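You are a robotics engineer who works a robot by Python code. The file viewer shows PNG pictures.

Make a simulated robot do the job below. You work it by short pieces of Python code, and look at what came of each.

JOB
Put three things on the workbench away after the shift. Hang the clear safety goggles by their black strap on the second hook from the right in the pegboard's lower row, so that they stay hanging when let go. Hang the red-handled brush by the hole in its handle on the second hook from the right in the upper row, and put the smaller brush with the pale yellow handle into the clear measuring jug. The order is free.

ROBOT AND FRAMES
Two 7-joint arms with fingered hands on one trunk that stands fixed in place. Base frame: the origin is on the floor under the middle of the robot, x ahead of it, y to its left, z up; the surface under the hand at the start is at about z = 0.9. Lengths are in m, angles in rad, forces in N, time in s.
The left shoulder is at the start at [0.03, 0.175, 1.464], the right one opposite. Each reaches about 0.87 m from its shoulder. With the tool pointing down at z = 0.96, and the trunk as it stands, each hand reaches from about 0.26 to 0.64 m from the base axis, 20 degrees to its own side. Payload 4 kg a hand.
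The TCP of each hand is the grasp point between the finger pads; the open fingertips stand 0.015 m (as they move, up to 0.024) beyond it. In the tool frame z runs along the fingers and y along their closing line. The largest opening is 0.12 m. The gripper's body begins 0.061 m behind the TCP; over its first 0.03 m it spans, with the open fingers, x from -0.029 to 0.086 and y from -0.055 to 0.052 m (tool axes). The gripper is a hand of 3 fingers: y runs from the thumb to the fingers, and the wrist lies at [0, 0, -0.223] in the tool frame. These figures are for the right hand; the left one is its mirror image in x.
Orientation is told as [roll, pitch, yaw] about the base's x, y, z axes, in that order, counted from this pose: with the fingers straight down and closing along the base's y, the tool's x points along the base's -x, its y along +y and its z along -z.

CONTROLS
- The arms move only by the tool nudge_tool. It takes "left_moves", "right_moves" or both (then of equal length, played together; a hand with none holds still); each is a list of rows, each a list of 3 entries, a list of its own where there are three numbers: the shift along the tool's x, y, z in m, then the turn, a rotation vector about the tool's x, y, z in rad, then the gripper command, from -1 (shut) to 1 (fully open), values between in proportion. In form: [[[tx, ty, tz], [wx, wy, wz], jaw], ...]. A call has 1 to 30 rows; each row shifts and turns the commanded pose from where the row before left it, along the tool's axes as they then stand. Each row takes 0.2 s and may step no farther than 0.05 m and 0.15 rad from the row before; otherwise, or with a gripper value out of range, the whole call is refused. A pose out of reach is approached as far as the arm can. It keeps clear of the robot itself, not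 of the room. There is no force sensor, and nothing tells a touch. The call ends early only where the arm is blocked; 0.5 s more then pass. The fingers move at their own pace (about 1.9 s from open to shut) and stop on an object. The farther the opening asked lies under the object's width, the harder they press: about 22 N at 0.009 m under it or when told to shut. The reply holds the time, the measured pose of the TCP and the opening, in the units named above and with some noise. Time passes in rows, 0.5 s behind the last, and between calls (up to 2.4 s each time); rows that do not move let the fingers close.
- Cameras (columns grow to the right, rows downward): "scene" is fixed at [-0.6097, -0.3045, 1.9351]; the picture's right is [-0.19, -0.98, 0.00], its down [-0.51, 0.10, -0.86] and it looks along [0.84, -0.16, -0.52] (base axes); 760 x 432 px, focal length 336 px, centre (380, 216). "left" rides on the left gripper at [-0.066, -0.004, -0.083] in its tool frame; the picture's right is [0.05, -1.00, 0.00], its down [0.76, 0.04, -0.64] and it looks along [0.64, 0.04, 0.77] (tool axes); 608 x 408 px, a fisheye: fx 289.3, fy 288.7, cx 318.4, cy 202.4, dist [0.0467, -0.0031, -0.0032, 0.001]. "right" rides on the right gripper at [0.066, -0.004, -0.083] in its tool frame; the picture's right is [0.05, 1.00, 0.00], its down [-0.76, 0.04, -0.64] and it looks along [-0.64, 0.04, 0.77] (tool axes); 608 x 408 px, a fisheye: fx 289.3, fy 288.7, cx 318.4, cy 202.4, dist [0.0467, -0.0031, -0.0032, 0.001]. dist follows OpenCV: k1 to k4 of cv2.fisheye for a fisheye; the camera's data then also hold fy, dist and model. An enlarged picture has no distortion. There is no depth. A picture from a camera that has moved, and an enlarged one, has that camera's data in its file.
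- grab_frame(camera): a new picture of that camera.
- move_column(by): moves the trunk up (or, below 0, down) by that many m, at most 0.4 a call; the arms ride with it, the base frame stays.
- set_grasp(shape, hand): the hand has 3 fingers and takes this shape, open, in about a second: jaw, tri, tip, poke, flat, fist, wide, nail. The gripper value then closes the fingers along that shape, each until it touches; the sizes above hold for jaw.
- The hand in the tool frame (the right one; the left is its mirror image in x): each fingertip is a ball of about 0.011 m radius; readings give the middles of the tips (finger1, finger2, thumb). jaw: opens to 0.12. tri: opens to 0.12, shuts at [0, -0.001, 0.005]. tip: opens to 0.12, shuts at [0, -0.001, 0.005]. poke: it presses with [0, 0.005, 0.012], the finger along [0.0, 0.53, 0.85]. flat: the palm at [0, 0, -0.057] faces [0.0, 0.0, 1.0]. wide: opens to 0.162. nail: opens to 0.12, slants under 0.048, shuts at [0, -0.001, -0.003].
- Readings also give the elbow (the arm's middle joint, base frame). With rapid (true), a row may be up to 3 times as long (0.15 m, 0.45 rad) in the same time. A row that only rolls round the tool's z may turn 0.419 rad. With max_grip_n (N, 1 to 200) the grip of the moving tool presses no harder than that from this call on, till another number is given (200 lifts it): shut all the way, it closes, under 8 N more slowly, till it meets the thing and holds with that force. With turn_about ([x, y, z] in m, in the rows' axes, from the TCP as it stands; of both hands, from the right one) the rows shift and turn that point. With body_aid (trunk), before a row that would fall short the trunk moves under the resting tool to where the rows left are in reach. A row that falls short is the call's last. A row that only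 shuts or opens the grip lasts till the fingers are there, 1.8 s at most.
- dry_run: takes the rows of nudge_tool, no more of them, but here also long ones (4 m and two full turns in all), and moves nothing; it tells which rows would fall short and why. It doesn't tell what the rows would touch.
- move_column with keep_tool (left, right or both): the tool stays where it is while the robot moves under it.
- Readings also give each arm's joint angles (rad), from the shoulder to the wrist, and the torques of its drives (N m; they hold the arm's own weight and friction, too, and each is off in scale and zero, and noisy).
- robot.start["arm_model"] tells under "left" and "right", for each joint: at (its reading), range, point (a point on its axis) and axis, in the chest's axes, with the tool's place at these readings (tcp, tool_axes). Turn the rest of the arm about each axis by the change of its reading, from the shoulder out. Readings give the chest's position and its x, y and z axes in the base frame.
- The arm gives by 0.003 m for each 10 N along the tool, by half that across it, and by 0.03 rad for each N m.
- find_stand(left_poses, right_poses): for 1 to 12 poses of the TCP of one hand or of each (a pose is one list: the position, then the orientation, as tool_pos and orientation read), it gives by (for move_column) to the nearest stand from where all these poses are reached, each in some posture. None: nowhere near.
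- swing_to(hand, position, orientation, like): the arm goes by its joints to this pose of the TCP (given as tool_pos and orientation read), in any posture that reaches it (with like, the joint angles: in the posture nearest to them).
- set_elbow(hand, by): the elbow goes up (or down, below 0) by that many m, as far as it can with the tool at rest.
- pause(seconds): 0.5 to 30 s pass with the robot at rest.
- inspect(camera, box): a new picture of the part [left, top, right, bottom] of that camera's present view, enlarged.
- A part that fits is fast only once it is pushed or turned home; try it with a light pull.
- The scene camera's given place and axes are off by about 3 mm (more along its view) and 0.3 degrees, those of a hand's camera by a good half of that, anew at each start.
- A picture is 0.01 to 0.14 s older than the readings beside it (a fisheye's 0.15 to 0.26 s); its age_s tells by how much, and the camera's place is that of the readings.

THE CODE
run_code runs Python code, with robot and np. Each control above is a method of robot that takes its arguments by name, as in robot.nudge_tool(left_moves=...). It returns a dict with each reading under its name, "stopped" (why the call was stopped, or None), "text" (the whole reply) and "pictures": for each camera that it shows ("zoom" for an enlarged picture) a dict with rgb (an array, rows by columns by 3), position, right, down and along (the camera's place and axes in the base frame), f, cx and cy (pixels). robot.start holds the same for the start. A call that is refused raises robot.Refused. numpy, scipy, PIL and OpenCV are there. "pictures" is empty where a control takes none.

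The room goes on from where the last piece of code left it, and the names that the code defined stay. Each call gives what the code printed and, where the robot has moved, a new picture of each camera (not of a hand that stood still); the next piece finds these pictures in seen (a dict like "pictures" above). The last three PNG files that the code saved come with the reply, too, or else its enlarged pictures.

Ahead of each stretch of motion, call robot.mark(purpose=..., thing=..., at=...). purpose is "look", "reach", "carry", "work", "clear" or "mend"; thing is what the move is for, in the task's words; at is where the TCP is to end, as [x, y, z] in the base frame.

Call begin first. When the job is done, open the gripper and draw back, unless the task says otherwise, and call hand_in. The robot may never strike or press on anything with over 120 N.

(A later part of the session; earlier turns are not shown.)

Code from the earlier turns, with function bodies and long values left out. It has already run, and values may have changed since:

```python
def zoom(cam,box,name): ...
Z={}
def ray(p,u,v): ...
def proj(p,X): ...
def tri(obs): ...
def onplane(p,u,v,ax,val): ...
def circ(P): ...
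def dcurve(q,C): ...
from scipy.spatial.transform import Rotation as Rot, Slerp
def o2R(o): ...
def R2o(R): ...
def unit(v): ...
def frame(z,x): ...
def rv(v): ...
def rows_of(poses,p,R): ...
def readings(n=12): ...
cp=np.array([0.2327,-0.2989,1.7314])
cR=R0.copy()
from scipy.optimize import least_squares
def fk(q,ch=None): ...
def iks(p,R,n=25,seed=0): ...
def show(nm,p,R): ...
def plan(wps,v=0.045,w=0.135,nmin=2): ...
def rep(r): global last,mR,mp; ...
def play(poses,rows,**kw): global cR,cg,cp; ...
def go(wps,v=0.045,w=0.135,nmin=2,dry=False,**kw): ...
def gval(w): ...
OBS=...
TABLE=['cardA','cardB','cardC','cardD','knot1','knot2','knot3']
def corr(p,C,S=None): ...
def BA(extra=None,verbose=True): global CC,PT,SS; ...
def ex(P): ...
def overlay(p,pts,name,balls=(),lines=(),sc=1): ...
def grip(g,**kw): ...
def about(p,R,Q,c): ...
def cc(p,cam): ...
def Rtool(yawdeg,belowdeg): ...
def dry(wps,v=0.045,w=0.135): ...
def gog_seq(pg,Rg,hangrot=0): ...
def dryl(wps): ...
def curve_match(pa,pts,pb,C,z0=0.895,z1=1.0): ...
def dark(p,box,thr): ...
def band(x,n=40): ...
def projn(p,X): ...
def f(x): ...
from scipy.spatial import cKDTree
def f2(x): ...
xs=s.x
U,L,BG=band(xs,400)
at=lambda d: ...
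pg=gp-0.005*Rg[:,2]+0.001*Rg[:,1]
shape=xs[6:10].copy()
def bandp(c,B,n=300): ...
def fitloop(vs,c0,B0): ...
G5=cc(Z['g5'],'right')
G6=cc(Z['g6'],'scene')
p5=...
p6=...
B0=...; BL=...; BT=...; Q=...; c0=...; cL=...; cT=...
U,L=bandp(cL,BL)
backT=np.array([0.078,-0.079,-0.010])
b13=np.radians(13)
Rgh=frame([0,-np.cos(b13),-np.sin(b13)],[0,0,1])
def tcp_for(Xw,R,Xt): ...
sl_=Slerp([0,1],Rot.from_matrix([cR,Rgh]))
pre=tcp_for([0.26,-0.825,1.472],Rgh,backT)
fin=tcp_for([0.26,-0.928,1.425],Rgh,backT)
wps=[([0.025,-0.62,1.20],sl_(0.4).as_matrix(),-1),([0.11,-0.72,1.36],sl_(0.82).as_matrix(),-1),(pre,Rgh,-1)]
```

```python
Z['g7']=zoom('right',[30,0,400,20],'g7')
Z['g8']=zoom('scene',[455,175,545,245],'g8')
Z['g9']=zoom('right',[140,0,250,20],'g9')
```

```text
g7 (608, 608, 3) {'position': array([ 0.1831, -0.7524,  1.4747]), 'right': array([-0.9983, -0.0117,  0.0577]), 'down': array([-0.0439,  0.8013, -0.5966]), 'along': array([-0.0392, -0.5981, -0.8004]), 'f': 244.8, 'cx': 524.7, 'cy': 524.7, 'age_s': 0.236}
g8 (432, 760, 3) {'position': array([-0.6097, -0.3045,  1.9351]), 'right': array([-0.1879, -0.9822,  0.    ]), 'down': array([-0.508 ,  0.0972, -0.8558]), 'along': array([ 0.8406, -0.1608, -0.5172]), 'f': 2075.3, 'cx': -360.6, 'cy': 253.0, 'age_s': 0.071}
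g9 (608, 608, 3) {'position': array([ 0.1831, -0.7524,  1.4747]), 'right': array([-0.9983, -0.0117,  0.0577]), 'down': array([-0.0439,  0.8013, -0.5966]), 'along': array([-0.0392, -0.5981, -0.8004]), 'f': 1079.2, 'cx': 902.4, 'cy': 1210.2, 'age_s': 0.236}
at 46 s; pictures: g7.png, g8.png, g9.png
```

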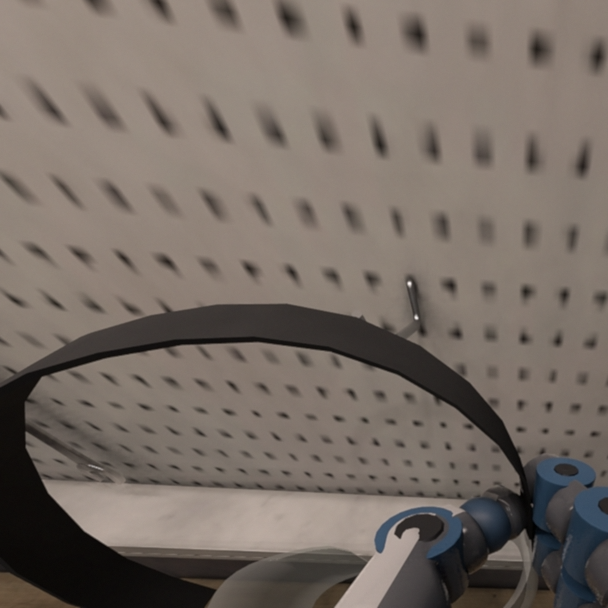

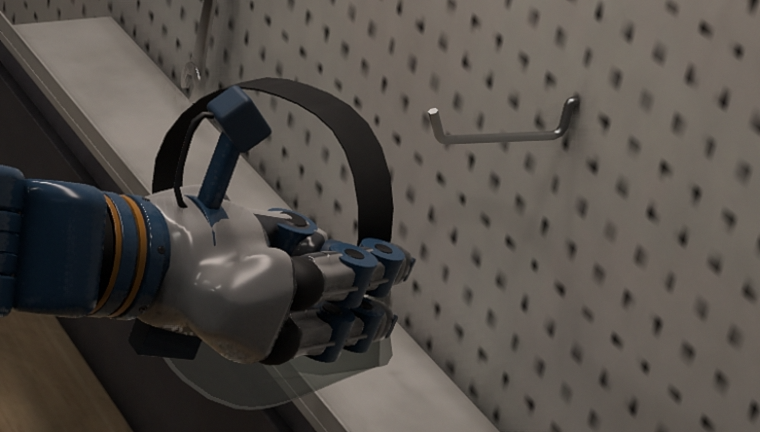

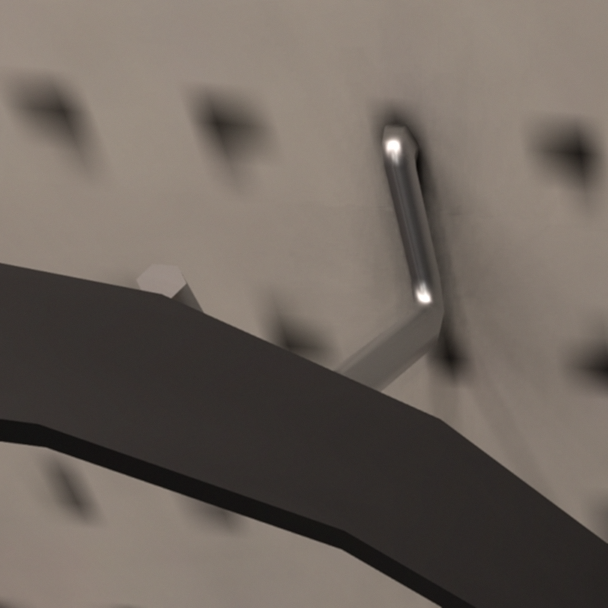

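```python
for k in ('g7','g9'):Z[k].update(cam='right',shot='r2')
Z['g8'].update(cam='scene',shot='s')
OBS['ltip']=[('g',266,202),('n',131,284),('g9',161,281),('g8',433,111)]
OBS['lknee']=[('g',408,228),('g9',428,310),('g8',560,133)]
def ex2(P): return ex(P)+[(P['cardA'][2]-0.9008)/0.001,(P['ltip'][0]-P['lknee'][0])/0.0005]
zt=BA(ex2,verbose=False);print(CC,PT['ltip'],PT['lknee'])
G7=corr(Z['g7'],CC,SS);G8=corr(Z['g8'],CC,SS)
far7=[(0,383),(45,356),(95,332),(150,315),(220,304),(287,304),(360,320),(415,343),(465,380),(500,420),(522,460),(530,500)]
near7=[(26,378),(100,357),(170,345),(255,341),(330,352),(400,375),(455,408),(495,445),(522,475)]
def cm(pa,pts,pb,C,d0,d1):
    out=[]
    for u,v in pts:
        o,d=ray(pa,u,v);ts=np.arange(d0,d1,0.0005)
        e=[dcurve(proj(pb,o+t*d),np.array(C,float)) for t in ts];out.append(o+ts[np.argmin(e)]*d);print((u,v),out[-1],round(min(e),1))
    return np.array(out)
print('far');cm(G7,far7[1:-1],G8,[(205,96),(235,84),(268,77),(305,84),(345,101),(371,128),(387,160),(393,200),(393,240)],0.06,0.2)
print('near');cm(G7,near7[1:-1],G8,[(215,92),(250,87),(285,98),(315,113),(340,142),(354,178),(359,210),(358,243)],0.06,0.2)
```

```text
cost 15.606565380543271 n 71 table z 0.8994861095949315 +- 0.0007971918328306168
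{'scene': array([ 0.0017,  0.0016, -0.0007,  0.0039,  0.0009,  0.0027]), 'right': array([ 0.0003, -0.001 , -0.0009, -0.0001, -0.0001,  0.001 ]), 'left': array([ 0.0003, -0.0002, -0.0026,  0.0008,  0.0015,  0.0005])} [ 0.2588 -0.8949  1.4406] [ 0.2588 -0.9727  1.4196]
far
(45, 356) [ 0.3037 -0.8229  1.4456] 0.0
(95, 332) [ 0.2885 -0.8259  1.4506] 0.0
(150, 315) [ 0.2766 -0.8307  1.4535] 0.0
(220, 304) [ 0.2601 -0.8341  1.4559] 0.0
(287, 304) [ 0.2462 -0.8384  1.4559] 0.0
(360, 320) [ 0.2294 -0.8405  1.453 ] 0.0
(415, 343) [ 0.2153 -0.8403  1.4484] 0.2
(465, 380) [ 0.2017 -0.8402  1.4389] 0.2
(500, 420) [ 0.1902 -0.8384  1.4264] 0.2
(522, 460) [ 0.1812 -0.8347  1.4116] 6.1
near
(100, 357) [ 0.2737 -0.8123  1.4508] 0.0
(170, 345) [ 0.2602 -0.8157  1.4527] 0.0
(255, 341) [ 0.2452 -0.8205  1.4529] 0.1
(330, 352) [ 0.2286 -0.8201  1.4519] 0.1
(400, 375) [ 0.2139 -0.8206  1.4475] 0.0
(455, 408) [ 0.2015 -0.8212  1.4394] 0.2
(495, 445) [ 0.1904 -0.8197  1.4288] 0.2
at 46 s; pictures: none, as the robot has not moved
```

```python
topT=mR.T@(np.array([0.251,-0.828,1.4525])-mp);print(topT)
bias=mp-cp
R2=rv([0,0,-np.radians(6)])@cR
w1=tcp_for([0.258,-0.862,1.464],R2,topT)-bias
w2=tcp_for([0.259,-0.922,1.461],R2,topT)-bias
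w3=tcp_for([0.259,-0.929,1.4262],R2,topT)-bias
r=go([(w1,R2,-1),(w2,R2,-1),(w3,R2,-1)],v=0.016)
Z['g8']=zoom('scene',[475,175,565,255],'g8')
Z['g7']=zoom('right',[30,0,400,20],'g7')
```

```text
[ 0.0601 -0.0707 -0.0031]
11 rows; every row is in reach
t 48.9 stopped None pos [ 0.1905 -0.9129  1.3677] err [-0.0002 -0.0018  0.0006] roterr [ 0.0023  0.0043 -0.0016] w 0.0007
 tips [[0.0148, 0.0085, 0.0075], [-0.0157, 0.008, 0.007], [0.0, -0.0113, 0.0024]] 
 q [0.609, 1.461, -1.845, 1.295, -0.625, -0.297, -2.466] tau [-3.32, -16.81, -10.67, 1.42, 0.27, 1.16, -0.04] elbow [0.2823, -0.3971, 1.434] chest [-0.0003, 0.0013, 1.4639]
g8 (432, 760, 3) {'position': array([-0.6097, -0.3045,  1.9351]), 'right': array([-0.1879, -0.9822,  0.    ]), 'down': array([-0.508 ,  0.0972, -0.8558]), 'along': array([ 0.8406, -0.1608, -0.5172]), 'f': 1815.9, 'cx': -376.0, 'cy': 221.4, 'age_s': 0.074}
g7 (608, 608, 3) {'position': array([ 0.2008, -0.8483,  1.4492]), 'right': array([-0.994 ,  0.0934,  0.0579]), 'down': array([ 0.0403,  0.8002, -0.5983]), 'along': array([-0.1023, -0.5923, -0.7992]), 'f': 244.8, 'cx': 524.7, 'cy': 524.7, 'age_s': 0.24}
at 49 s; pictures: scene, right, g8.png, g7.png
```

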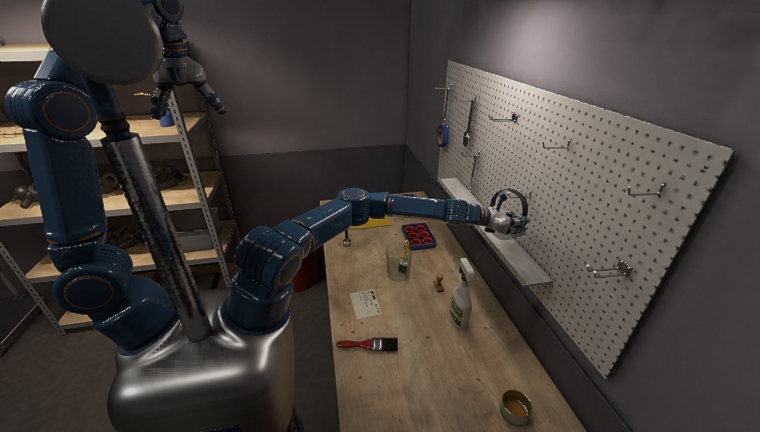

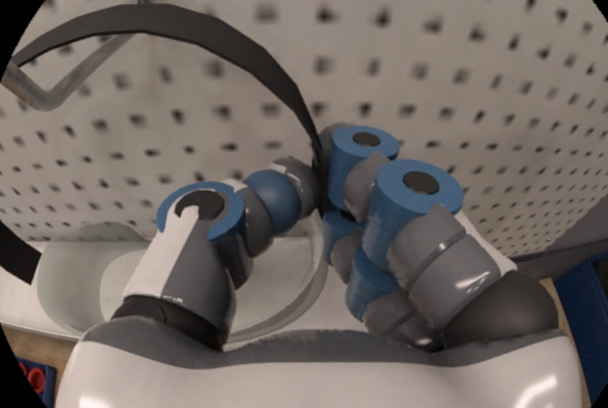

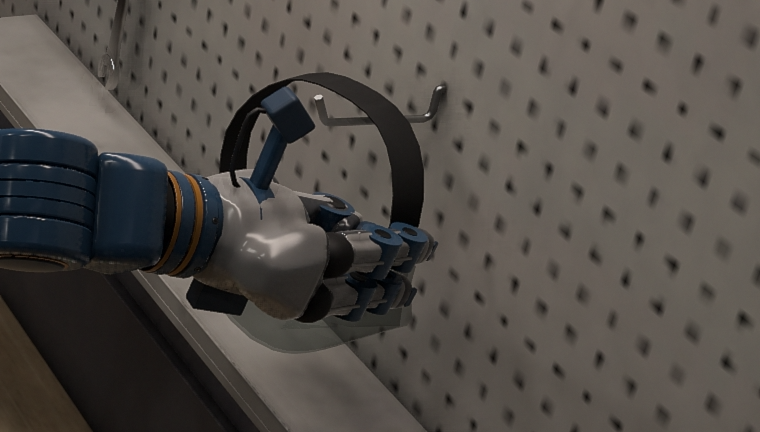

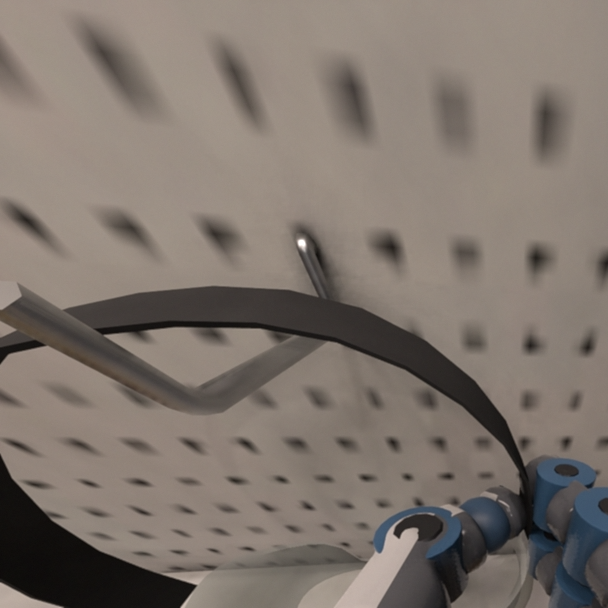

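```python
robot.mark(purpose='clear',thing='clear safety goggles',at=(cp-0.11*cR[:,2]).tolist())
r=grip(gval(0.045))
r=go([(cp-0.11*cR[:,2],cR,gval(0.05))],v=0.025)
Z['g8']=zoom('scene',[475,175,565,255],'g8')
Z['g7']=zoom('right',[30,0,400,20],'g7')
```

```text
t 50.4 stopped None pos [ 0.1908 -0.9113  1.3665] err [ 0.0001 -0.0002 -0.0006] roterr [ 0.0002  0.0025 -0.0028] w 0.0451
 tips [[0.0151, 0.0324, 0.005], [-0.0149, 0.0319, 0.0047], [-0.0008, -0.0335, 0.0027]] 
 q [0.606, 1.463, -1.845, 1.299, -0.623, -0.298, -2.466] tau [-3.13, -16.05, -10.22, 0.9, 0.23, 1.17, -0.05] elbow [0.2814, -0.3916, 1.4309] chest [-0.0004, 0.0013, 1.4639]
5 rows; every row is in reach
t 51.9 stopped None pos [ 0.2011 -0.8041  1.3927] err [-0.0008  0.0004  0.0008] roterr [ 0.0002  0.0029 -0.0027] w 0.0489
 tips [[0.0149, 0.0347, 0.0053], [-0.0149, 0.0349, 0.0055], [-0.0003, -0.0372, 0.0036]] 
 q [0.304, 1.583, -1.95, 1.787, -0.559, -0.485, -2.515] tau [-4.21, -13.25, -11.07, 1.67, 0.32, 0.99, -0.08] elbow [0.34, -0.3008, 1.4278] chest [-0.0004, 0.0014, 1.4639]
g8 (432, 760, 3) {'position': array([-0.6097, -0.3045,  1.9351]), 'right': array([-0.1879, -0.9822,  0.    ]), 'down': array([-0.508 ,  0.0972, -0.8558]), 'along': array([ 0.8406, -0.1608, -0.5172]), 'f': 1815.9, 'cx': -376.0, 'cy': 221.4, 'age_s': 0.096}
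g7 (608, 608, 3) {'position': array([ 0.2106, -0.741 ,  1.4753]), 'right': array([-0.994 ,  0.0948,  0.0549]), 'down': array([ 0.0432,  0.8   , -0.5984]), 'along': array([-0.1008, -0.5924, -0.7993]), 'f': 244.8, 'cx': 524.7, 'cy': 524.7, 'age_s': 0.228}
at 52 s; pictures: scene, right, g8.png, g7.png
```

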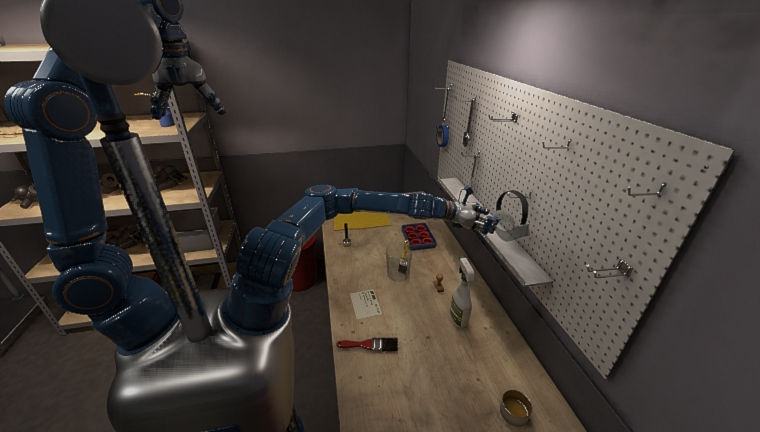

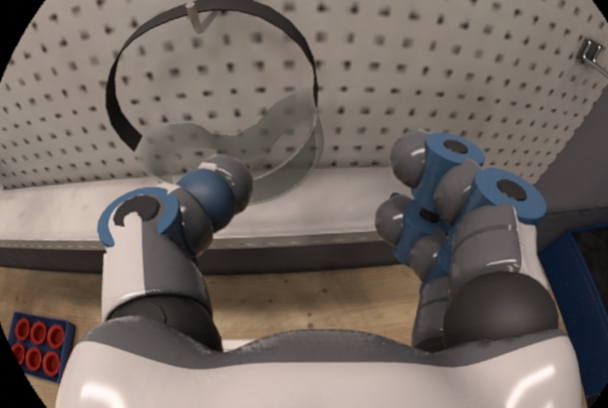

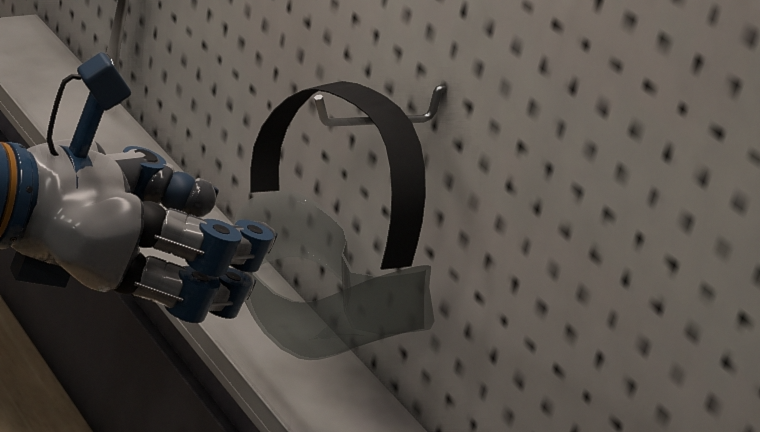

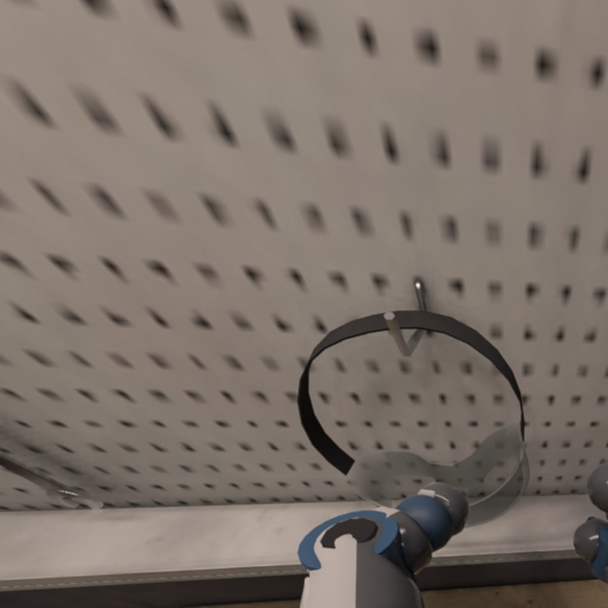

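```python
J=cc(Z['j'],'right');J=corr(Z['j'],CC,SS);Cc=corr(Z['c'],CC,SS);Lc=corr(Z['l'],CC,SS)
fc=[tri([(J,430,54),(Cc,357,314),(Lc,247,456)]),tri([(J,424,117),(Cc,359,238),(Lc,279,372)]),tri([(J,389,40),(Cc,431,314),(Lc,299,470)]),tri([(J,383,104),(Cc,430,238),(Lc,335,383)])]
for a in fc:print(a)
fcen=np.mean([a[0] for a in fc],0);hole0=PT['rhole'];axr=unit((hole0-fcen)*[1,1,0]);print(fcen,hole0,axr,np.linalg.norm(hole0-fcen))
Rr=frame([0,0,-1],-axr);pr=np.array([fcen[0],fcen[1],0.912])+0.001*axr
def Rth(a,yaw=0):
    a=np.radians(a);return rv([0,0,np.radians(yaw)])@frame([0,-np.cos(a),-np.sin(a)],[0,np.sin(a),-np.cos(a)])
holeT=np.array([-0.136,0,0.005])
tipU=np.array([0.158,-0.895,1.643]);bendU=np.array([0.158,-0.9035,1.625])
Rm=lambda deg:rv([0,0,np.radians(deg)])@Rr
seq=[(pr+[0,0,0.11],Rr,0),(pr,Rr,0),(pr+[0,0,0.12],Rr,0),([0.2,-0.5,1.25],Rm(-70),0),([0.18,-0.6,1.5],Rm(-140),0),(tcp_for(tipU+[0,0.03,0.04],Rth(65),holeT),Rth(65),0),(tcp_for(bendU+[0,0.003,0.006],Rth(65),holeT),Rth(65),0),(tcp_for(bendU,Rth(32),holeT),Rth(32),0),(tcp_for(bendU+[0,-0.03,0],Rth(3),holeT),Rth(3),0)]
print(dryl(seq))
```

```text
(array([ 0.1668, -0.4252,  0.9121]), [0.0015, 0.0008, 0.0022])
(array([ 0.2112, -0.433 ,  0.9117]), [0.0015, 0.0005, 0.0012])
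(array([ 0.1585, -0.4599,  0.9133]), [0.0016, 0.0008, 0.001])
(array([ 0.2038, -0.4687,  0.9117]), [0.001, 0.0005, 0.0006])
[ 0.1851 -0.4467  0.9122] [ 0.2121 -0.3149  0.9127] [0.2011 0.9796 0.    ] 0.13451105376326922
every row is in reach
at 52 s; pictures: scene
```

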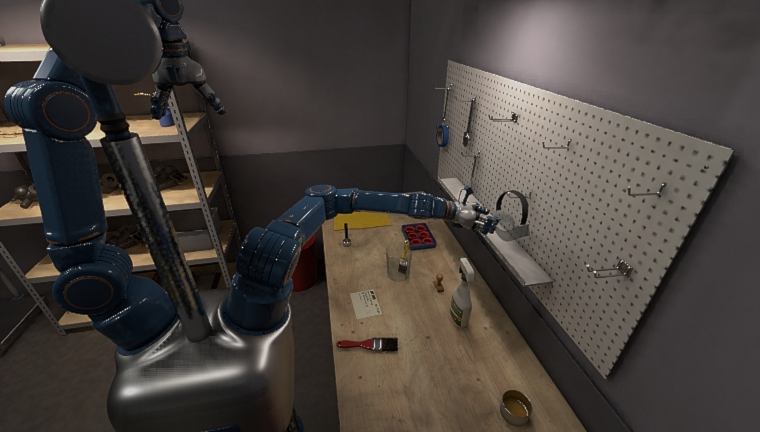

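```python
robot.mark(purpose='reach',thing='red-handled brush',at=[float(pr[0]),float(pr[1]),0.909])
r=robot.set_grasp(shape='nail',hand='right');cg=1.0
sl_=Slerp([0,1],Rot.from_matrix([cR,Rr]))
pre=np.array([pr[0],pr[1],0.985])
r=go([([0.20,-0.66,1.31],sl_(0.3).as_matrix(),gval(0.09)),([0.19,-0.49,1.11],sl_(0.8).as_matrix(),gval(0.062)),(pre,Rr,gval(0.062))])
Z['r1']=zoom('right',[230,30,400,310],'r1')
Z['r2']=zoom('right',[285,240,345,300],'r2')
Z['r3']=zoom('scene',[475,175,565,255],'r3')
```

```text
14 rows; every row is in reach
t 56.1 stopped None pos [ 0.1824 -0.4433  0.9871] err [-0.0029  0.0024  0.0021] roterr [0.0031 0.0004 0.0036] w 0.0624
 tips [[0.0142, 0.0413, 0.0015], [-0.0148, 0.0407, 0.0023], [-0.0002, -0.0421, -0.0005]] 
 q [0.283, 1.504, -1.051, 2.021, -1.075, -0.846, -2.316] tau [-3.46, -11.56, -5.95, 2.23, -0.15, -0.07, -0.05] elbow [0.3436, -0.2927, 1.4246] chest [-0.0004, 0.0015, 1.4639]
r1 (608, 608, 3) {'position': array([ 0.173 , -0.5108,  1.0672]), 'right': array([-0.9892,  0.1463,  0.0009]), 'down': array([0.1121, 0.7542, 0.6469]), 'along': array([ 0.094 ,  0.6401, -0.7626]), 'f': 559.1, 'cx': 311.8, 'cy': 384.5, 'age_s': 0.212}
r2 (608, 608, 3) {'position': array([ 0.173 , -0.5108,  1.0672]), 'right': array([-0.9892,  0.1463,  0.0009]), 'down': array([0.1121, 0.7542, 0.6469]), 'along': array([ 0.094 ,  0.6401, -0.7626]), 'f': 2268.1, 'cx': 331.7, 'cy': -242.9, 'age_s': 0.212}
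r3 (432, 760, 3) {'position': array([-0.6097, -0.3045,  1.9351]), 'right': array([-0.1879, -0.9822,  0.    ]), 'down': array([-0.508 ,  0.0972, -0.8558]), 'along': array([ 0.8406, -0.1608, -0.5172]), 'f': 1815.9, 'cx': -376.0, 'cy': 221.4, 'age_s': 0.079}
at 56 s; pictures: scene, right, r1.png, r2.png, r3.png
```

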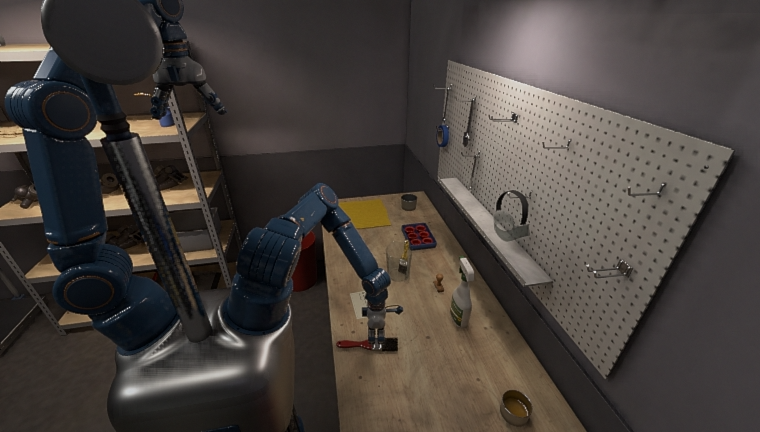

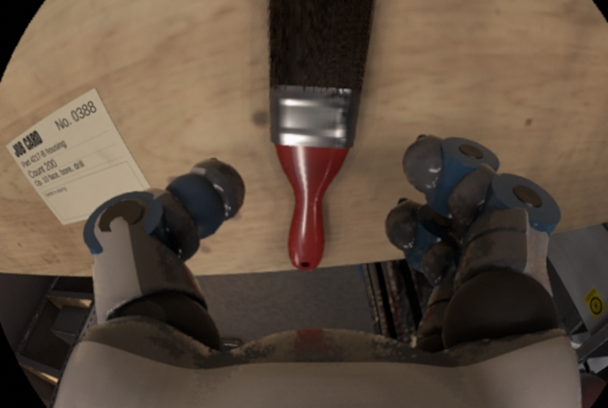

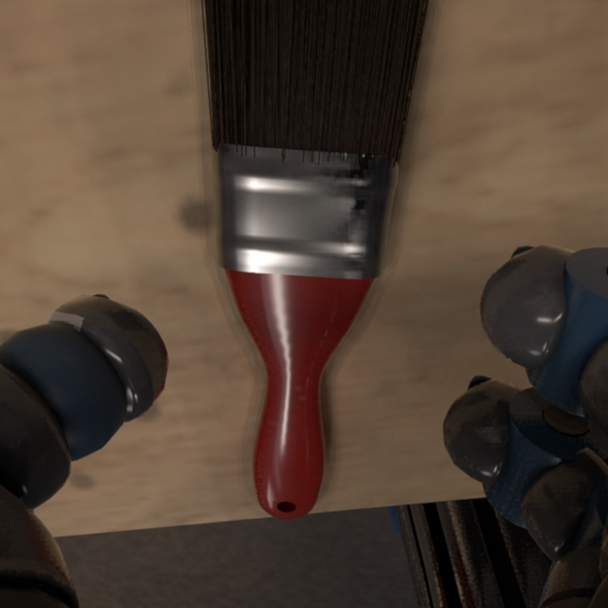

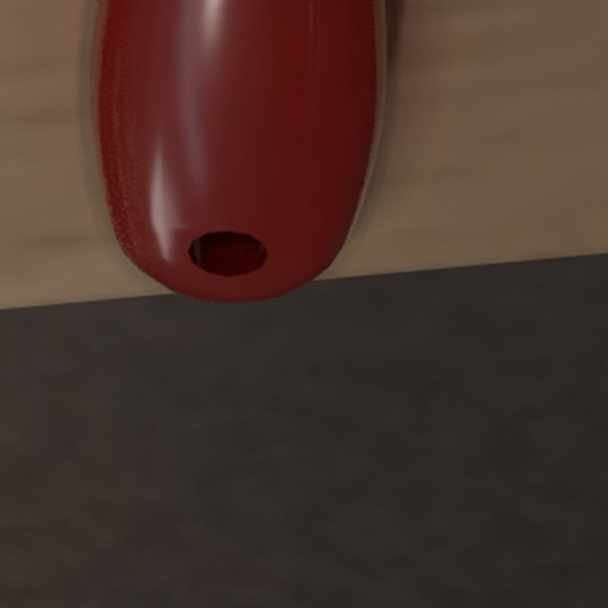

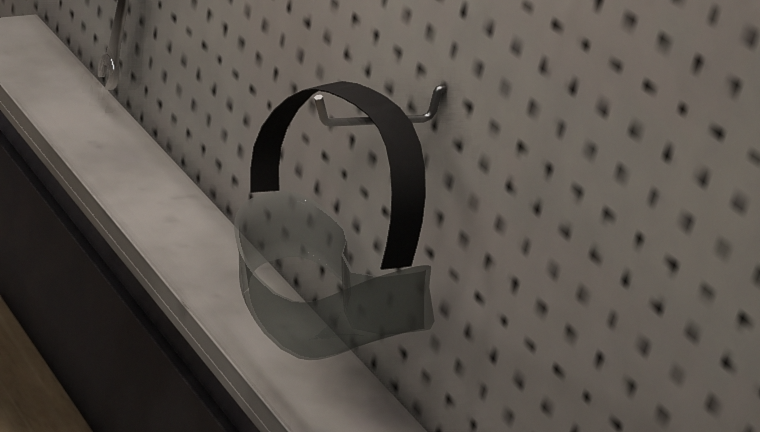

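```python
Z['r1']=zoom('right',[230,30,400,310],'r1')
Z['r2']=zoom('right',[285,240,345,300],'r2')
Z['r3']=zoom('scene',[332,325,402,365],'r3')
```

```text
r1 (608, 608, 3) {'position': array([ 0.173 , -0.5108,  1.0672]), 'right': array([-0.9892,  0.1463,  0.0009]), 'down': array([0.1121, 0.7542, 0.6469]), 'along': array([ 0.094 ,  0.6401, -0.7626]), 'f': 559.1, 'cx': 311.8, 'cy': 384.5, 'age_s': 0.212}
r2 (608, 608, 3) {'position': array([ 0.173 , -0.5108,  1.0672]), 'right': array([-0.9892,  0.1463,  0.0009]), 'down': array([0.1121, 0.7542, 0.6469]), 'along': array([ 0.094 ,  0.6401, -0.7626]), 'f': 2268.1, 'cx': 331.7, 'cy': -242.9, 'age_s': 0.212}
r3 (432, 760, 3) {'position': array([-0.6097, -0.3045,  1.9351]), 'right': array([-0.1879, -0.9822,  0.    ]), 'down': array([-0.508 ,  0.0972, -0.8558]), 'along': array([ 0.8406, -0.1608, -0.5172]), 'f': 3631.8, 'cx': 520.4, 'cy': -1177.2, 'age_s': 0.079}
at 56 s; pictures: r1.png, r2.png, r3.png
```

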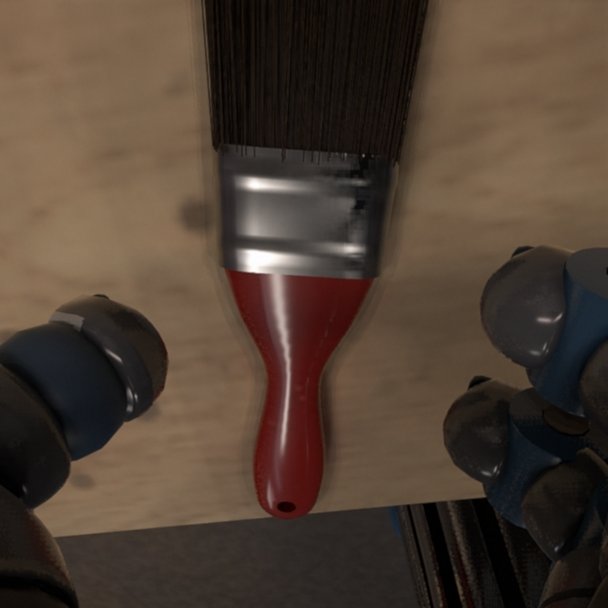

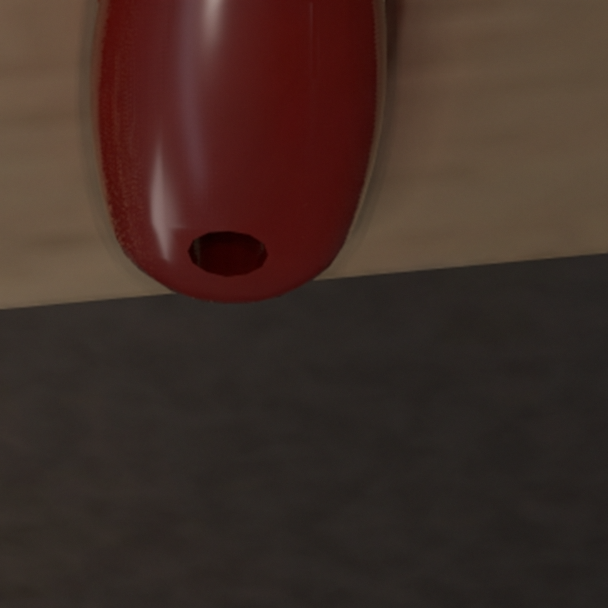

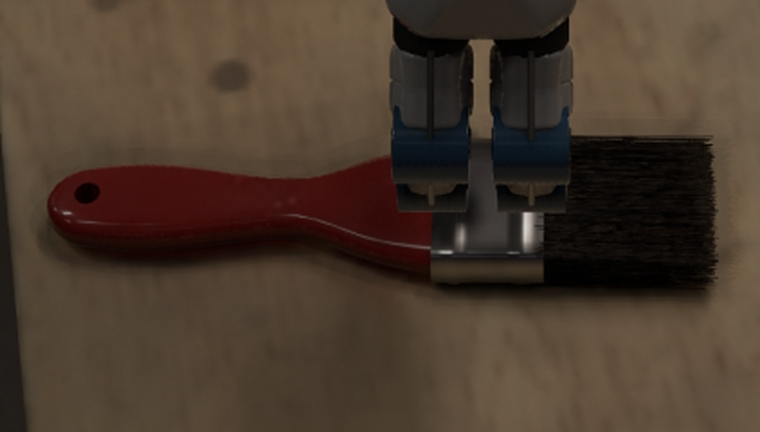

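```python
for k in ('r1','r2'):Z[k].update(cam='right',shot='r3')
Z['r3'].update(cam='scene',shot='s')
OBS['rhole']=[('c',127,272),('j',553,128),('l',76,384),('r2',228,253),('r3',87,192)]
OBS['knot4']=[('r1',195,213),('r3',231,74),('u',586,261),('w',50,478)];TABLE.append('knot4')
zt=BA(ex2,verbose=False);print(CC,SS['r3'],PT['rhole'],PT['ltip'])
R1=corr(Z['r1'],CC,SS);R2c=corr(Z['r2'],CC,SS);R3=corr(Z['r3'],CC,SS)
zh=PT['rhole'][2]
print('hole width',np.linalg.norm(onplane(R2c,189,251,2,zh)-onplane(R2c,267,254,2,zh)))
F=[onplane(R1,u,v,2,0.910) for u,v in [(217,146),(393,158),(222,267),(379,279)]];print(F)
fcen=np.mean(F,0);axr=unit((PT['rhole']-fcen)*[1,1,0]);print(fcen,axr,np.linalg.norm(PT['rhole']-fcen),np.linalg.norm(F[0]-F[1]),np.linalg.norm(F[2]-F[3]),np.linalg.norm(F[0]-F[2]))
print('end',onplane(R1,286,519,2,0.909),'bulb',onplane(R1,254,470,2,0.908),onplane(R1,323,474,2,0.908))
# ferrule height from the scene view: near side runs from v=254 to 283
xs_=F[1][0]+0.004
for v in (254,283):print(onplane(R3,485,v,0,(F[1][0]+F[3][0])/2))
print(robot.dry_run(right_moves=[[[0,0,0],[0,0,0],cg]])['text'])
print([cp+cR@np.array(t) for t in last['right_fingertips']])
print(fk(np.array(last['right_joint angles']),np.array(last['chest position']))[0])
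```

```text
Traceback (most recent call last):
  File "code51", line 5, in <module>
    zt=BA(ex2,verbose=False);print(CC,SS['r3'],PT['rhole'],PT['ltip'])
  File "code15", line 27, in BA
    names=list(OBS);shots=sorted({Z[o[0]]['shot'] for n in names for o in OBS[n]}-{'s'})
                                  ~~~~~~~^^^^^^^^
KeyError: 'shot'
at 56 s; pictures: none, as the robot has not moved
```

```python
Z['g8']=dict(Z['g'],f=2075.3,cx=-360.6,cy=253.0)
zt=BA(ex2,verbose=False);print(CC,SS['r3'],PT['rhole'],PT['ltip'])
R1=corr(Z['r1'],CC,SS);R2c=corr(Z['r2'],CC,SS);R3=corr(Z['r3'],CC,SS)
zh=PT['rhole'][2]
print('hole width',np.linalg.norm(onplane(R2c,189,251,2,zh)-onplane(R2c,267,254,2,zh)))
F=[onplane(R1,u,v,2,0.910) for u,v in [(217,146),(393,158),(222,267),(379,279)]];print(F)
fcen=np.mean(F,0);axr=unit((PT['rhole']-fcen)*[1,1,0]);print(fcen,axr,np.linalg.norm(PT['rhole']-fcen),np.linalg.norm(F[0]-F[1]),np.linalg.norm(F[2]-F[3]),np.linalg.norm(F[0]-F[2]))
print('end',onplane(R1,286,519,2,0.909),'bulb',onplane(R1,254,470,2,0.908),onplane(R1,323,474,2,0.908))
for v in (254,283):print(onplane(R3,485,v,0,(F[1][0]+F[3][0])/2))
print(robot.dry_run(right_moves=[[[0,0,0],[0,0,0],cg]])['text'])
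print([cp+cR@np.array(t) for t in last['right_fingertips']])
print(fk(np.array(last['right_joint angles']),np.array(last['chest position']))[0])
```

```text
cost 3310.2507238161033 n 81 table z 0.8979529940860377 +- 0.0007637462440762991
{'scene': array([ 0.0195,  0.0063,  0.0012,  0.0051, -0.007 ,  0.0017]), 'right': array([ 0.003 ,  0.0013,  0.0065,  0.0077, -0.0106,  0.0091]), 'left': array([ 0.0017, -0.0006, -0.0012, -0.0007,  0.0031, -0.0004])} [ 0.0011  0.0009  0.0028  0.0024  0.005  -0.0059] [ 0.2088 -0.3204  0.9161] [ 0.2595 -0.9035  1.435 ]
hole width 0.007949500778558093
[array([ 0.2016, -0.4617,  0.91  ]), array([ 0.1565, -0.4516,  0.91  ]), array([ 0.2092, -0.4275,  0.91  ]), array([ 0.1629, -0.4163,  0.91  ])]
[ 0.1825 -0.4393  0.91  ] [0.2158 0.9764 0.    ] 0.12189188924965787 0.04619398908967747 0.04760795140681561 0.03494926556880579
end [ 0.2127 -0.3023  0.909 ] bulb [ 0.2201 -0.3351  0.908 ] [ 0.1925 -0.3284  0.908 ]
[ 0.1597 -0.4503  0.9109]
[ 0.1597 -0.4501  0.8963]
every row is in reach
right fingertips at the last pose, as now bent (base frame): [[0.141, -0.452, 0.984], [0.147, -0.422, 0.984], [0.225, -0.454, 0.986]]
[array([ 0.142 , -0.4513,  0.9835]), array([ 0.1484, -0.423 ,  0.9827]), array([ 0.2265, -0.454 ,  0.9855])]
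[ 0.1822 -0.4426  0.9864]
at 56 s; pictures: scene
```

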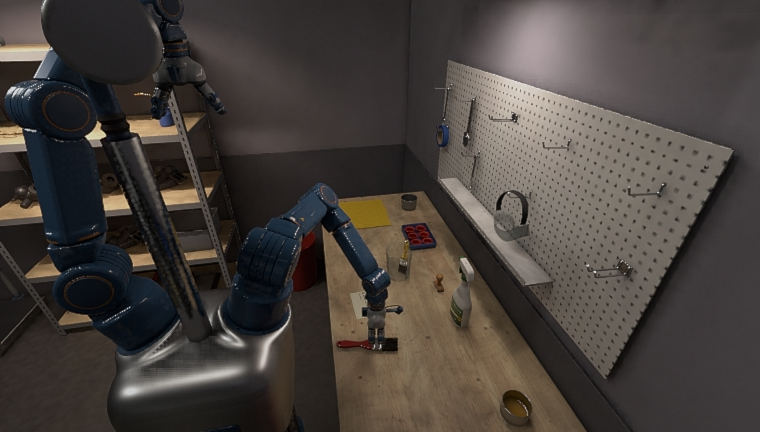

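```python
OBS['knot4']=[('r1',195,213),('u',586,261),('w',50,478)];OBS['knot1'].append(('r3',231,74))
zt=BA(ex2,verbose=False);print(CC,SS['r3'],PT['rhole'],PT['ltip'])
R1=corr(Z['r1'],CC,SS);R2c=corr(Z['r2'],CC,SS);R3=corr(Z['r3'],CC,SS)
zh=PT['rhole'][2]
print('hole width',np.linalg.norm(onplane(R2c,189,251,2,zh)-onplane(R2c,267,254,2,zh)))
F=[onplane(R1,u,v,2,0.910) for u,v in [(217,146),(393,158),(222,267),(379,279)]];print(F)
fcen=np.mean(F,0);axr=unit((PT['rhole']-fcen)*[1,1,0]);print(fcen,axr,np.linalg.norm(PT['rhole']-fcen),np.linalg.norm(F[0]-F[1]),np.linalg.norm(F[2]-F[3]),np.linalg.norm(F[0]-F[2]))
print('end',onplane(R1,286,519,2,0.909),'bulb',onplane(R1,254,470,2,0.908),onplane(R1,323,474,2,0.908))
for v in (254,283):print(onplane(R3,485,v,0,(F[1][0]+F[3][0])/2))
```

```text
cost 17.34541504708479 n 81 table z 0.8995665076224609 +- 0.0007671527451004983
{'scene': array([ 0.0014,  0.0006, -0.0004,  0.0033,  0.0014,  0.0036]), 'right': array([ 0.0004, -0.001 , -0.0009,  0.    ,  0.0002,  0.0006]), 'left': array([ 0.0004, -0.0002, -0.0025,  0.0009,  0.0015,  0.0006])} [ 0.0002 -0.0001  0.0001  0.0006  0.0007 -0.0006] [ 0.2124 -0.3148  0.9134] [ 0.2589 -0.8952  1.4404]
hole width 0.008500450867165497
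[array([ 0.2044, -0.4678,  0.91  ]), array([ 0.1575, -0.4576,  0.91  ]), array([ 0.2121, -0.4321,  0.91  ]), array([ 0.1639, -0.4207,  0.91  ])]
[ 0.1845 -0.4445  0.91  ] [0.2106 0.9776 0.    ] 0.1327388043663848 0.04800348263807978 0.04958333929412774 0.03647957083298884
end [ 0.2153 -0.3001  0.909 ] bulb [ 0.2231 -0.3348  0.908 ] [ 0.1942 -0.3279  0.908 ]
[ 0.1607 -0.4414  0.9156]
[ 0.1607 -0.4413  0.901 ]
at 56 s; pictures: none, as the robot has not moved
```

```python
Rr=frame([0,0,-1],-axr)@rv([-0.02,0,0])
pr=np.array([fcen[0],fcen[1],0.9095])+0.0015*axr+[0.0015,-0.0012,0]
r=go([(pr,Rr,gval(0.062))],v=0.016)
Z['y']=zoom('right',[180,60,460,340],'y')
Z['z']=zoom('scene',[332,315,412,365],'z')
print(mR.T@(fcen-mp))
```

```text
7 rows; every row is in reach
t 57.9 stopped None pos [ 0.1856 -0.4436  0.9137] err [-0.0007  0.0007  0.0042] roterr [-0.0004 -0.0163  0.0014] w 0.0615
 tips [[0.0152, 0.0421, 0.0023], [-0.0157, 0.0423, 0.0022], [-0.0002, -0.0421, -0.0005]] 
 q [0.37, 1.653, -0.979, 1.808, -1.009, -0.778, -2.258] tau [-1.87, -9.45, -4.81, 1.34, 0.39, 1.45, 0.08] elbow [0.3262, -0.2962, 1.369] chest [0.0001, 0.0, 1.4627]
y (608, 608, 3) {'position': array([ 0.1749, -0.5105,  0.9957]), 'right': array([-0.9874,  0.1583,  0.0042]), 'down': array([0.1235, 0.7533, 0.646 ]), 'along': array([ 0.0992,  0.6384, -0.7634]), 'f': 539.4, 'cx': 299.7, 'cy': 310.0, 'age_s': 0.238}
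z (432, 760, 3) {'position': array([-0.6097, -0.3045,  1.9351]), 'right': array([-0.1879, -0.9822,  0.    ]), 'down': array([-0.508 ,  0.0972, -0.8558]), 'along': array([ 0.8406, -0.1608, -0.5172]), 'f': 2905.5, 'cx': 449.1, 'cy': -855.4, 'age_s': 0.072}
[0.0012 0.0009 0.0037]
at 58 s; pictures: scene, right, y.png, z.png
```

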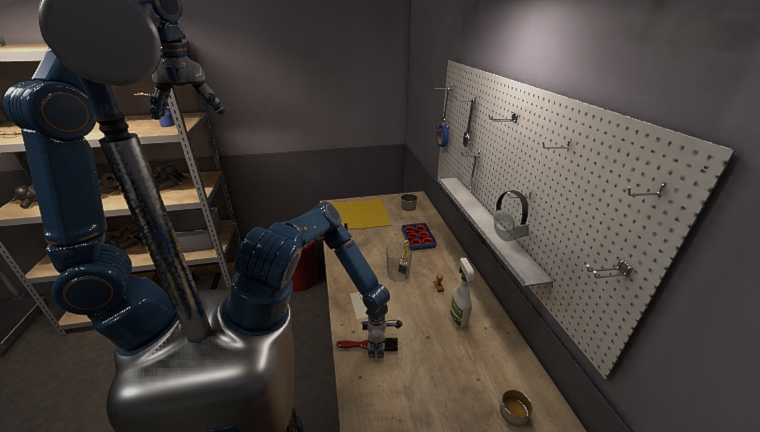

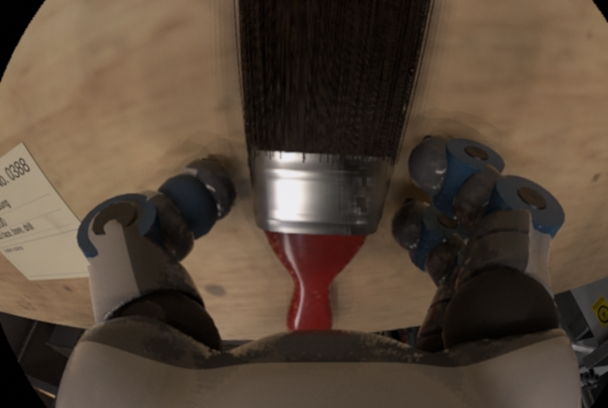

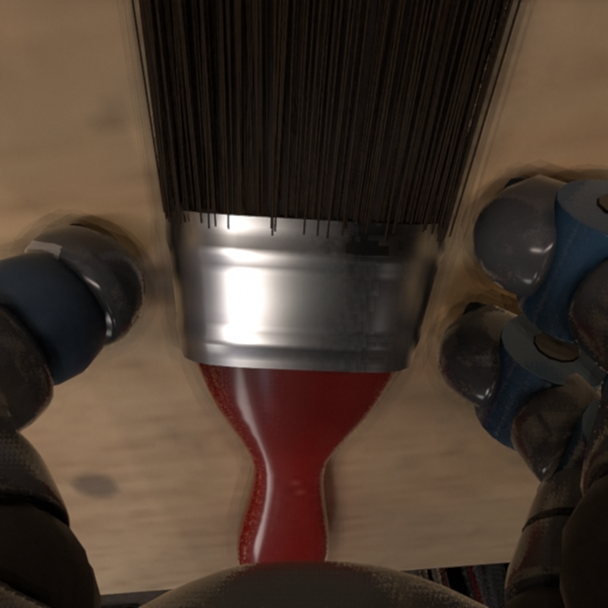

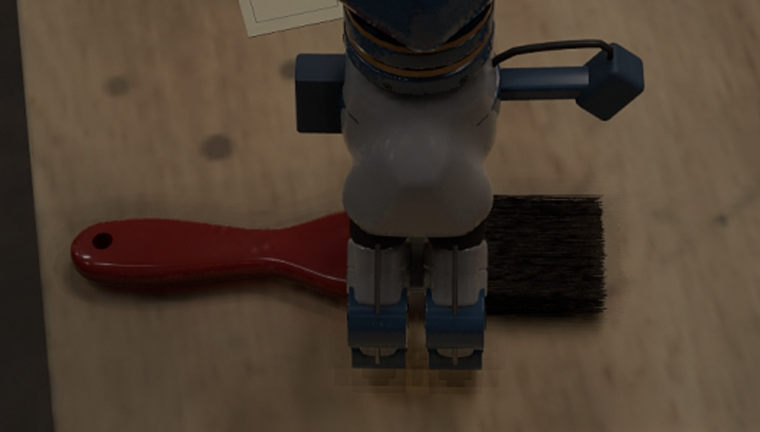

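```python
R_=cR@rv([-0.02,0,0]);poses=[(cp,R_,-1),(cp,R_,-1)]
r=play(poses,rows_of(poses,cp,cR),max_grip_n=22)
Z['y']=zoom('right',[180,60,460,340],'y')
print(r['right_grip_width'])
if r['right_grip_width']>0.041:
    robot.mark(purpose='carry',thing='red-handled brush',at=[0.158,-0.93,1.49])
    r=go([(cp+[0,0,0.035],cR,-1)],v=0.008)
    Z['y2']=zoom('right',[180,60,460,340],'y2')
    Z['z']=zoom('scene',[332,315,412,365],'z')
```

```text
t 58.8 stopped None pos [ 0.1854 -0.4451  0.9108] err [-0.0009 -0.0008  0.0013] roterr [-0.0021 -0.0098  0.0024] w 0.047
 tips [[0.015, 0.0333, -0.0024], [-0.0143, 0.0342, -0.0029], [0.0001, -0.0358, -0.0046]] 
 q [0.368, 1.655, -0.977, 1.789, -1.047, -0.749, -2.218] tau [-2.57, -10.11, -4.15, 3.08, -0.47, 0.68, -0.03] elbow [0.3267, -0.2979, 1.3669] chest [-0.0008, -0.0, 1.4631]
y (608, 608, 3) {'position': array([ 0.1775, -0.5118,  0.9918]), 'right': array([-0.9875,  0.1551,  0.0284]), 'down': array([0.1366, 0.7514, 0.6456]), 'along': array([ 0.0787,  0.6414, -0.7632]), 'f': 539.4, 'cx': 299.7, 'cy': 310.0, 'age_s': 0.235}
0.047
5 rows; every row is in reach
t 60.3 stopped None pos [ 0.1849 -0.4446  0.9451] err [-0.0014 -0.0003  0.0006] roterr [0.0026 0.0025 0.0004] w 0.045
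 tips [[0.015, 0.0333, -0.0024], [-0.0143, 0.0342, -0.0029], [-0.0002, -0.034, -0.0046]] 
 q [0.321, 1.58, -1.004, 1.892, -1.096, -0.766, -2.222] tau [-3.22, -11.38, -5.69, 2.15, -0.18, 0.19, -0.05] elbow [0.3342, -0.294, 1.3969] chest [-0.0006, -0.0004, 1.4631]
y2 (608, 608, 3) {'position': array([ 0.1782, -0.5112,  1.0281]), 'right': array([-0.9867,  0.1564,  0.0446]), 'down': array([0.148 , 0.7495, 0.6453]), 'along': array([ 0.0675,  0.6433, -0.7627]), 'f': 539.4, 'cx': 299.7, 'cy': 310.0, 'age_s': 0.229}
z (432, 760, 3) {'position': array([-0.6097, -0.3045,  1.9351]), 'right': array([-0.1879, -0.9822,  0.    ]), 'down': array([-0.508 ,  0.0972, -0.8558]), 'along': array([ 0.8406, -0.1608, -0.5172]), 'f': 2905.5, 'cx': 449.1, 'cy': -855.4, 'age_s': 0.096}
at 60 s; pictures: scene, right, y.png, y2.png, z.png
```

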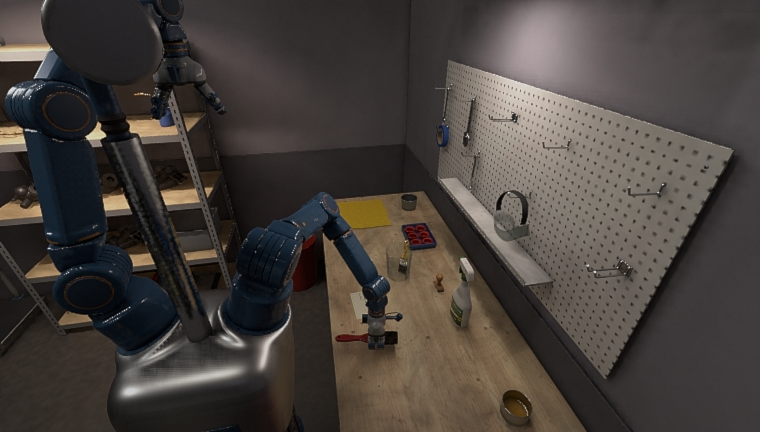

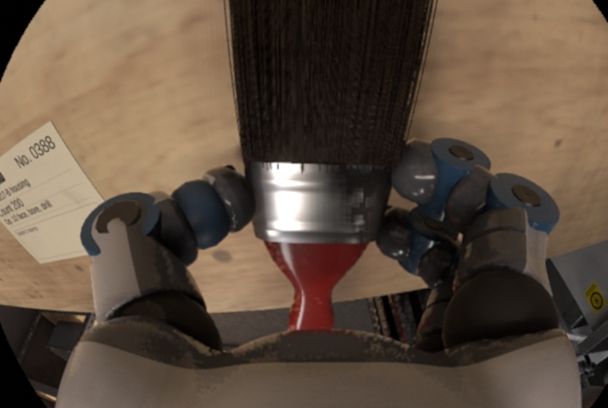

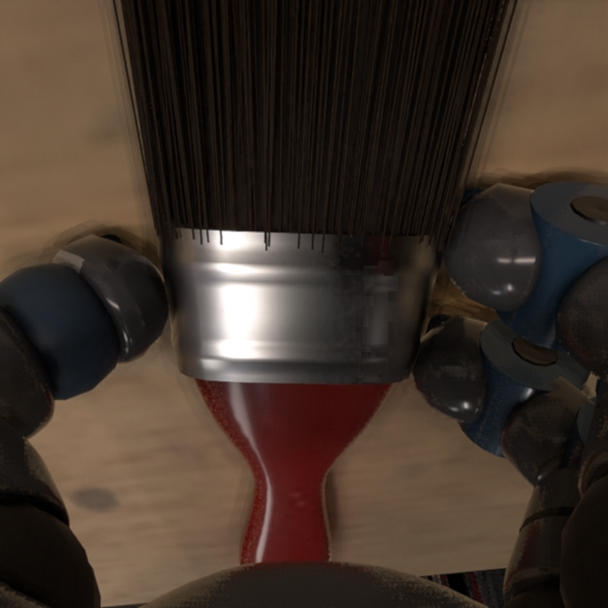

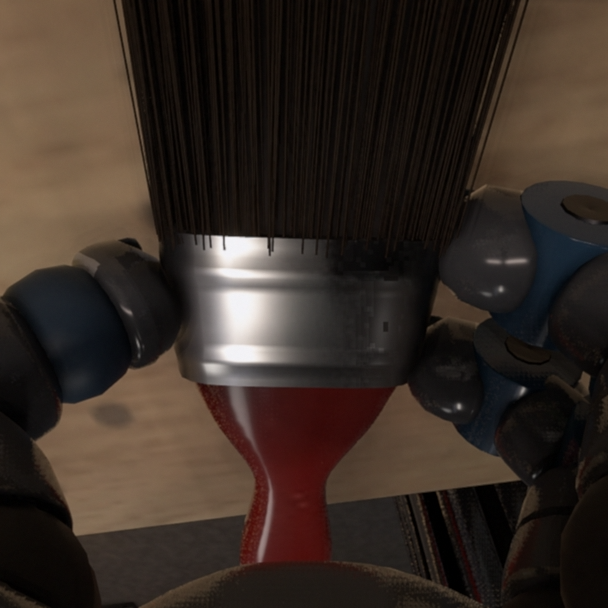

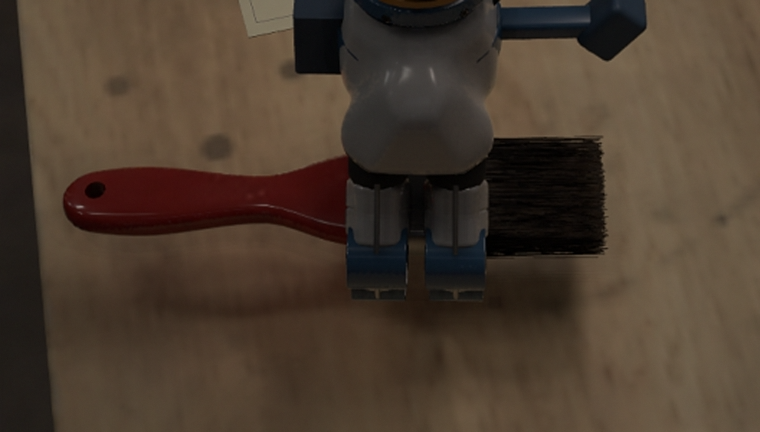

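```python
Y2=cc(Z['y2'],'right');ZS=cc(Z['z'],'scene')
def toolcam(p):
    q=dict(p);q['position']=mR.T@(p['position']-mp)
    for k in('right','down','along'):q[k]=mR.T@p[k]
    return q
Yt=toolcam(Y2);St=toolcam(ZS);print(Yt['position'],Yt['along'])
Ft=[onplane(Yt,u,v,2,0.0) for u,v in [(165,236),(441,246),(181,378),(412,386)]];print(Ft)
for v,(a,b) in {480:(255,327),520:(248,328),560:(242,332)}.items():print(onplane(Yt,a,v,2,0.002),onplane(Yt,b,v,2,0.002))
for y in [-0.002,0,0.002,0.004]:print(onplane(St,95,190,1,y))
Z['hk']=zoom('scene',[535,128,581,160],'hk')
```

```text
[ 0.0677 -0.0035 -0.0834] [-0.6415  0.0365  0.7662]
[array([ 0.0141, -0.0248,  0.    ]), array([0.0146, 0.0256, 0.    ]), array([-0.0235, -0.0252,  0.    ]), array([-0.0235,  0.0274,  0.    ])]
[-0.0666 -0.0086  0.002 ] [-0.0656  0.0116  0.002 ]
[-0.0885 -0.0107  0.002 ] [-0.0873  0.0138  0.002 ]
[-0.1149 -0.0129  0.002 ] [-0.1134  0.0174  0.002 ]
[-0.134  -0.002   0.0037]
[-0.1336 -0.      0.0015]
[-0.1332  0.002  -0.0008]
[-0.1329  0.004  -0.003 ]
hk (432, 760, 3) {'position': array([-0.6097, -0.3045,  1.9351]), 'right': array([-0.1879, -0.9822,  0.    ]), 'down': array([-0.508 ,  0.0972, -0.8558]), 'along': array([ 0.8406, -0.1608, -0.5172]), 'f': 4539.8, 'cx': -2023.0, 'cy': 1188.0, 'age_s': 0.096}
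at 60 s; pictures: hk.png
```

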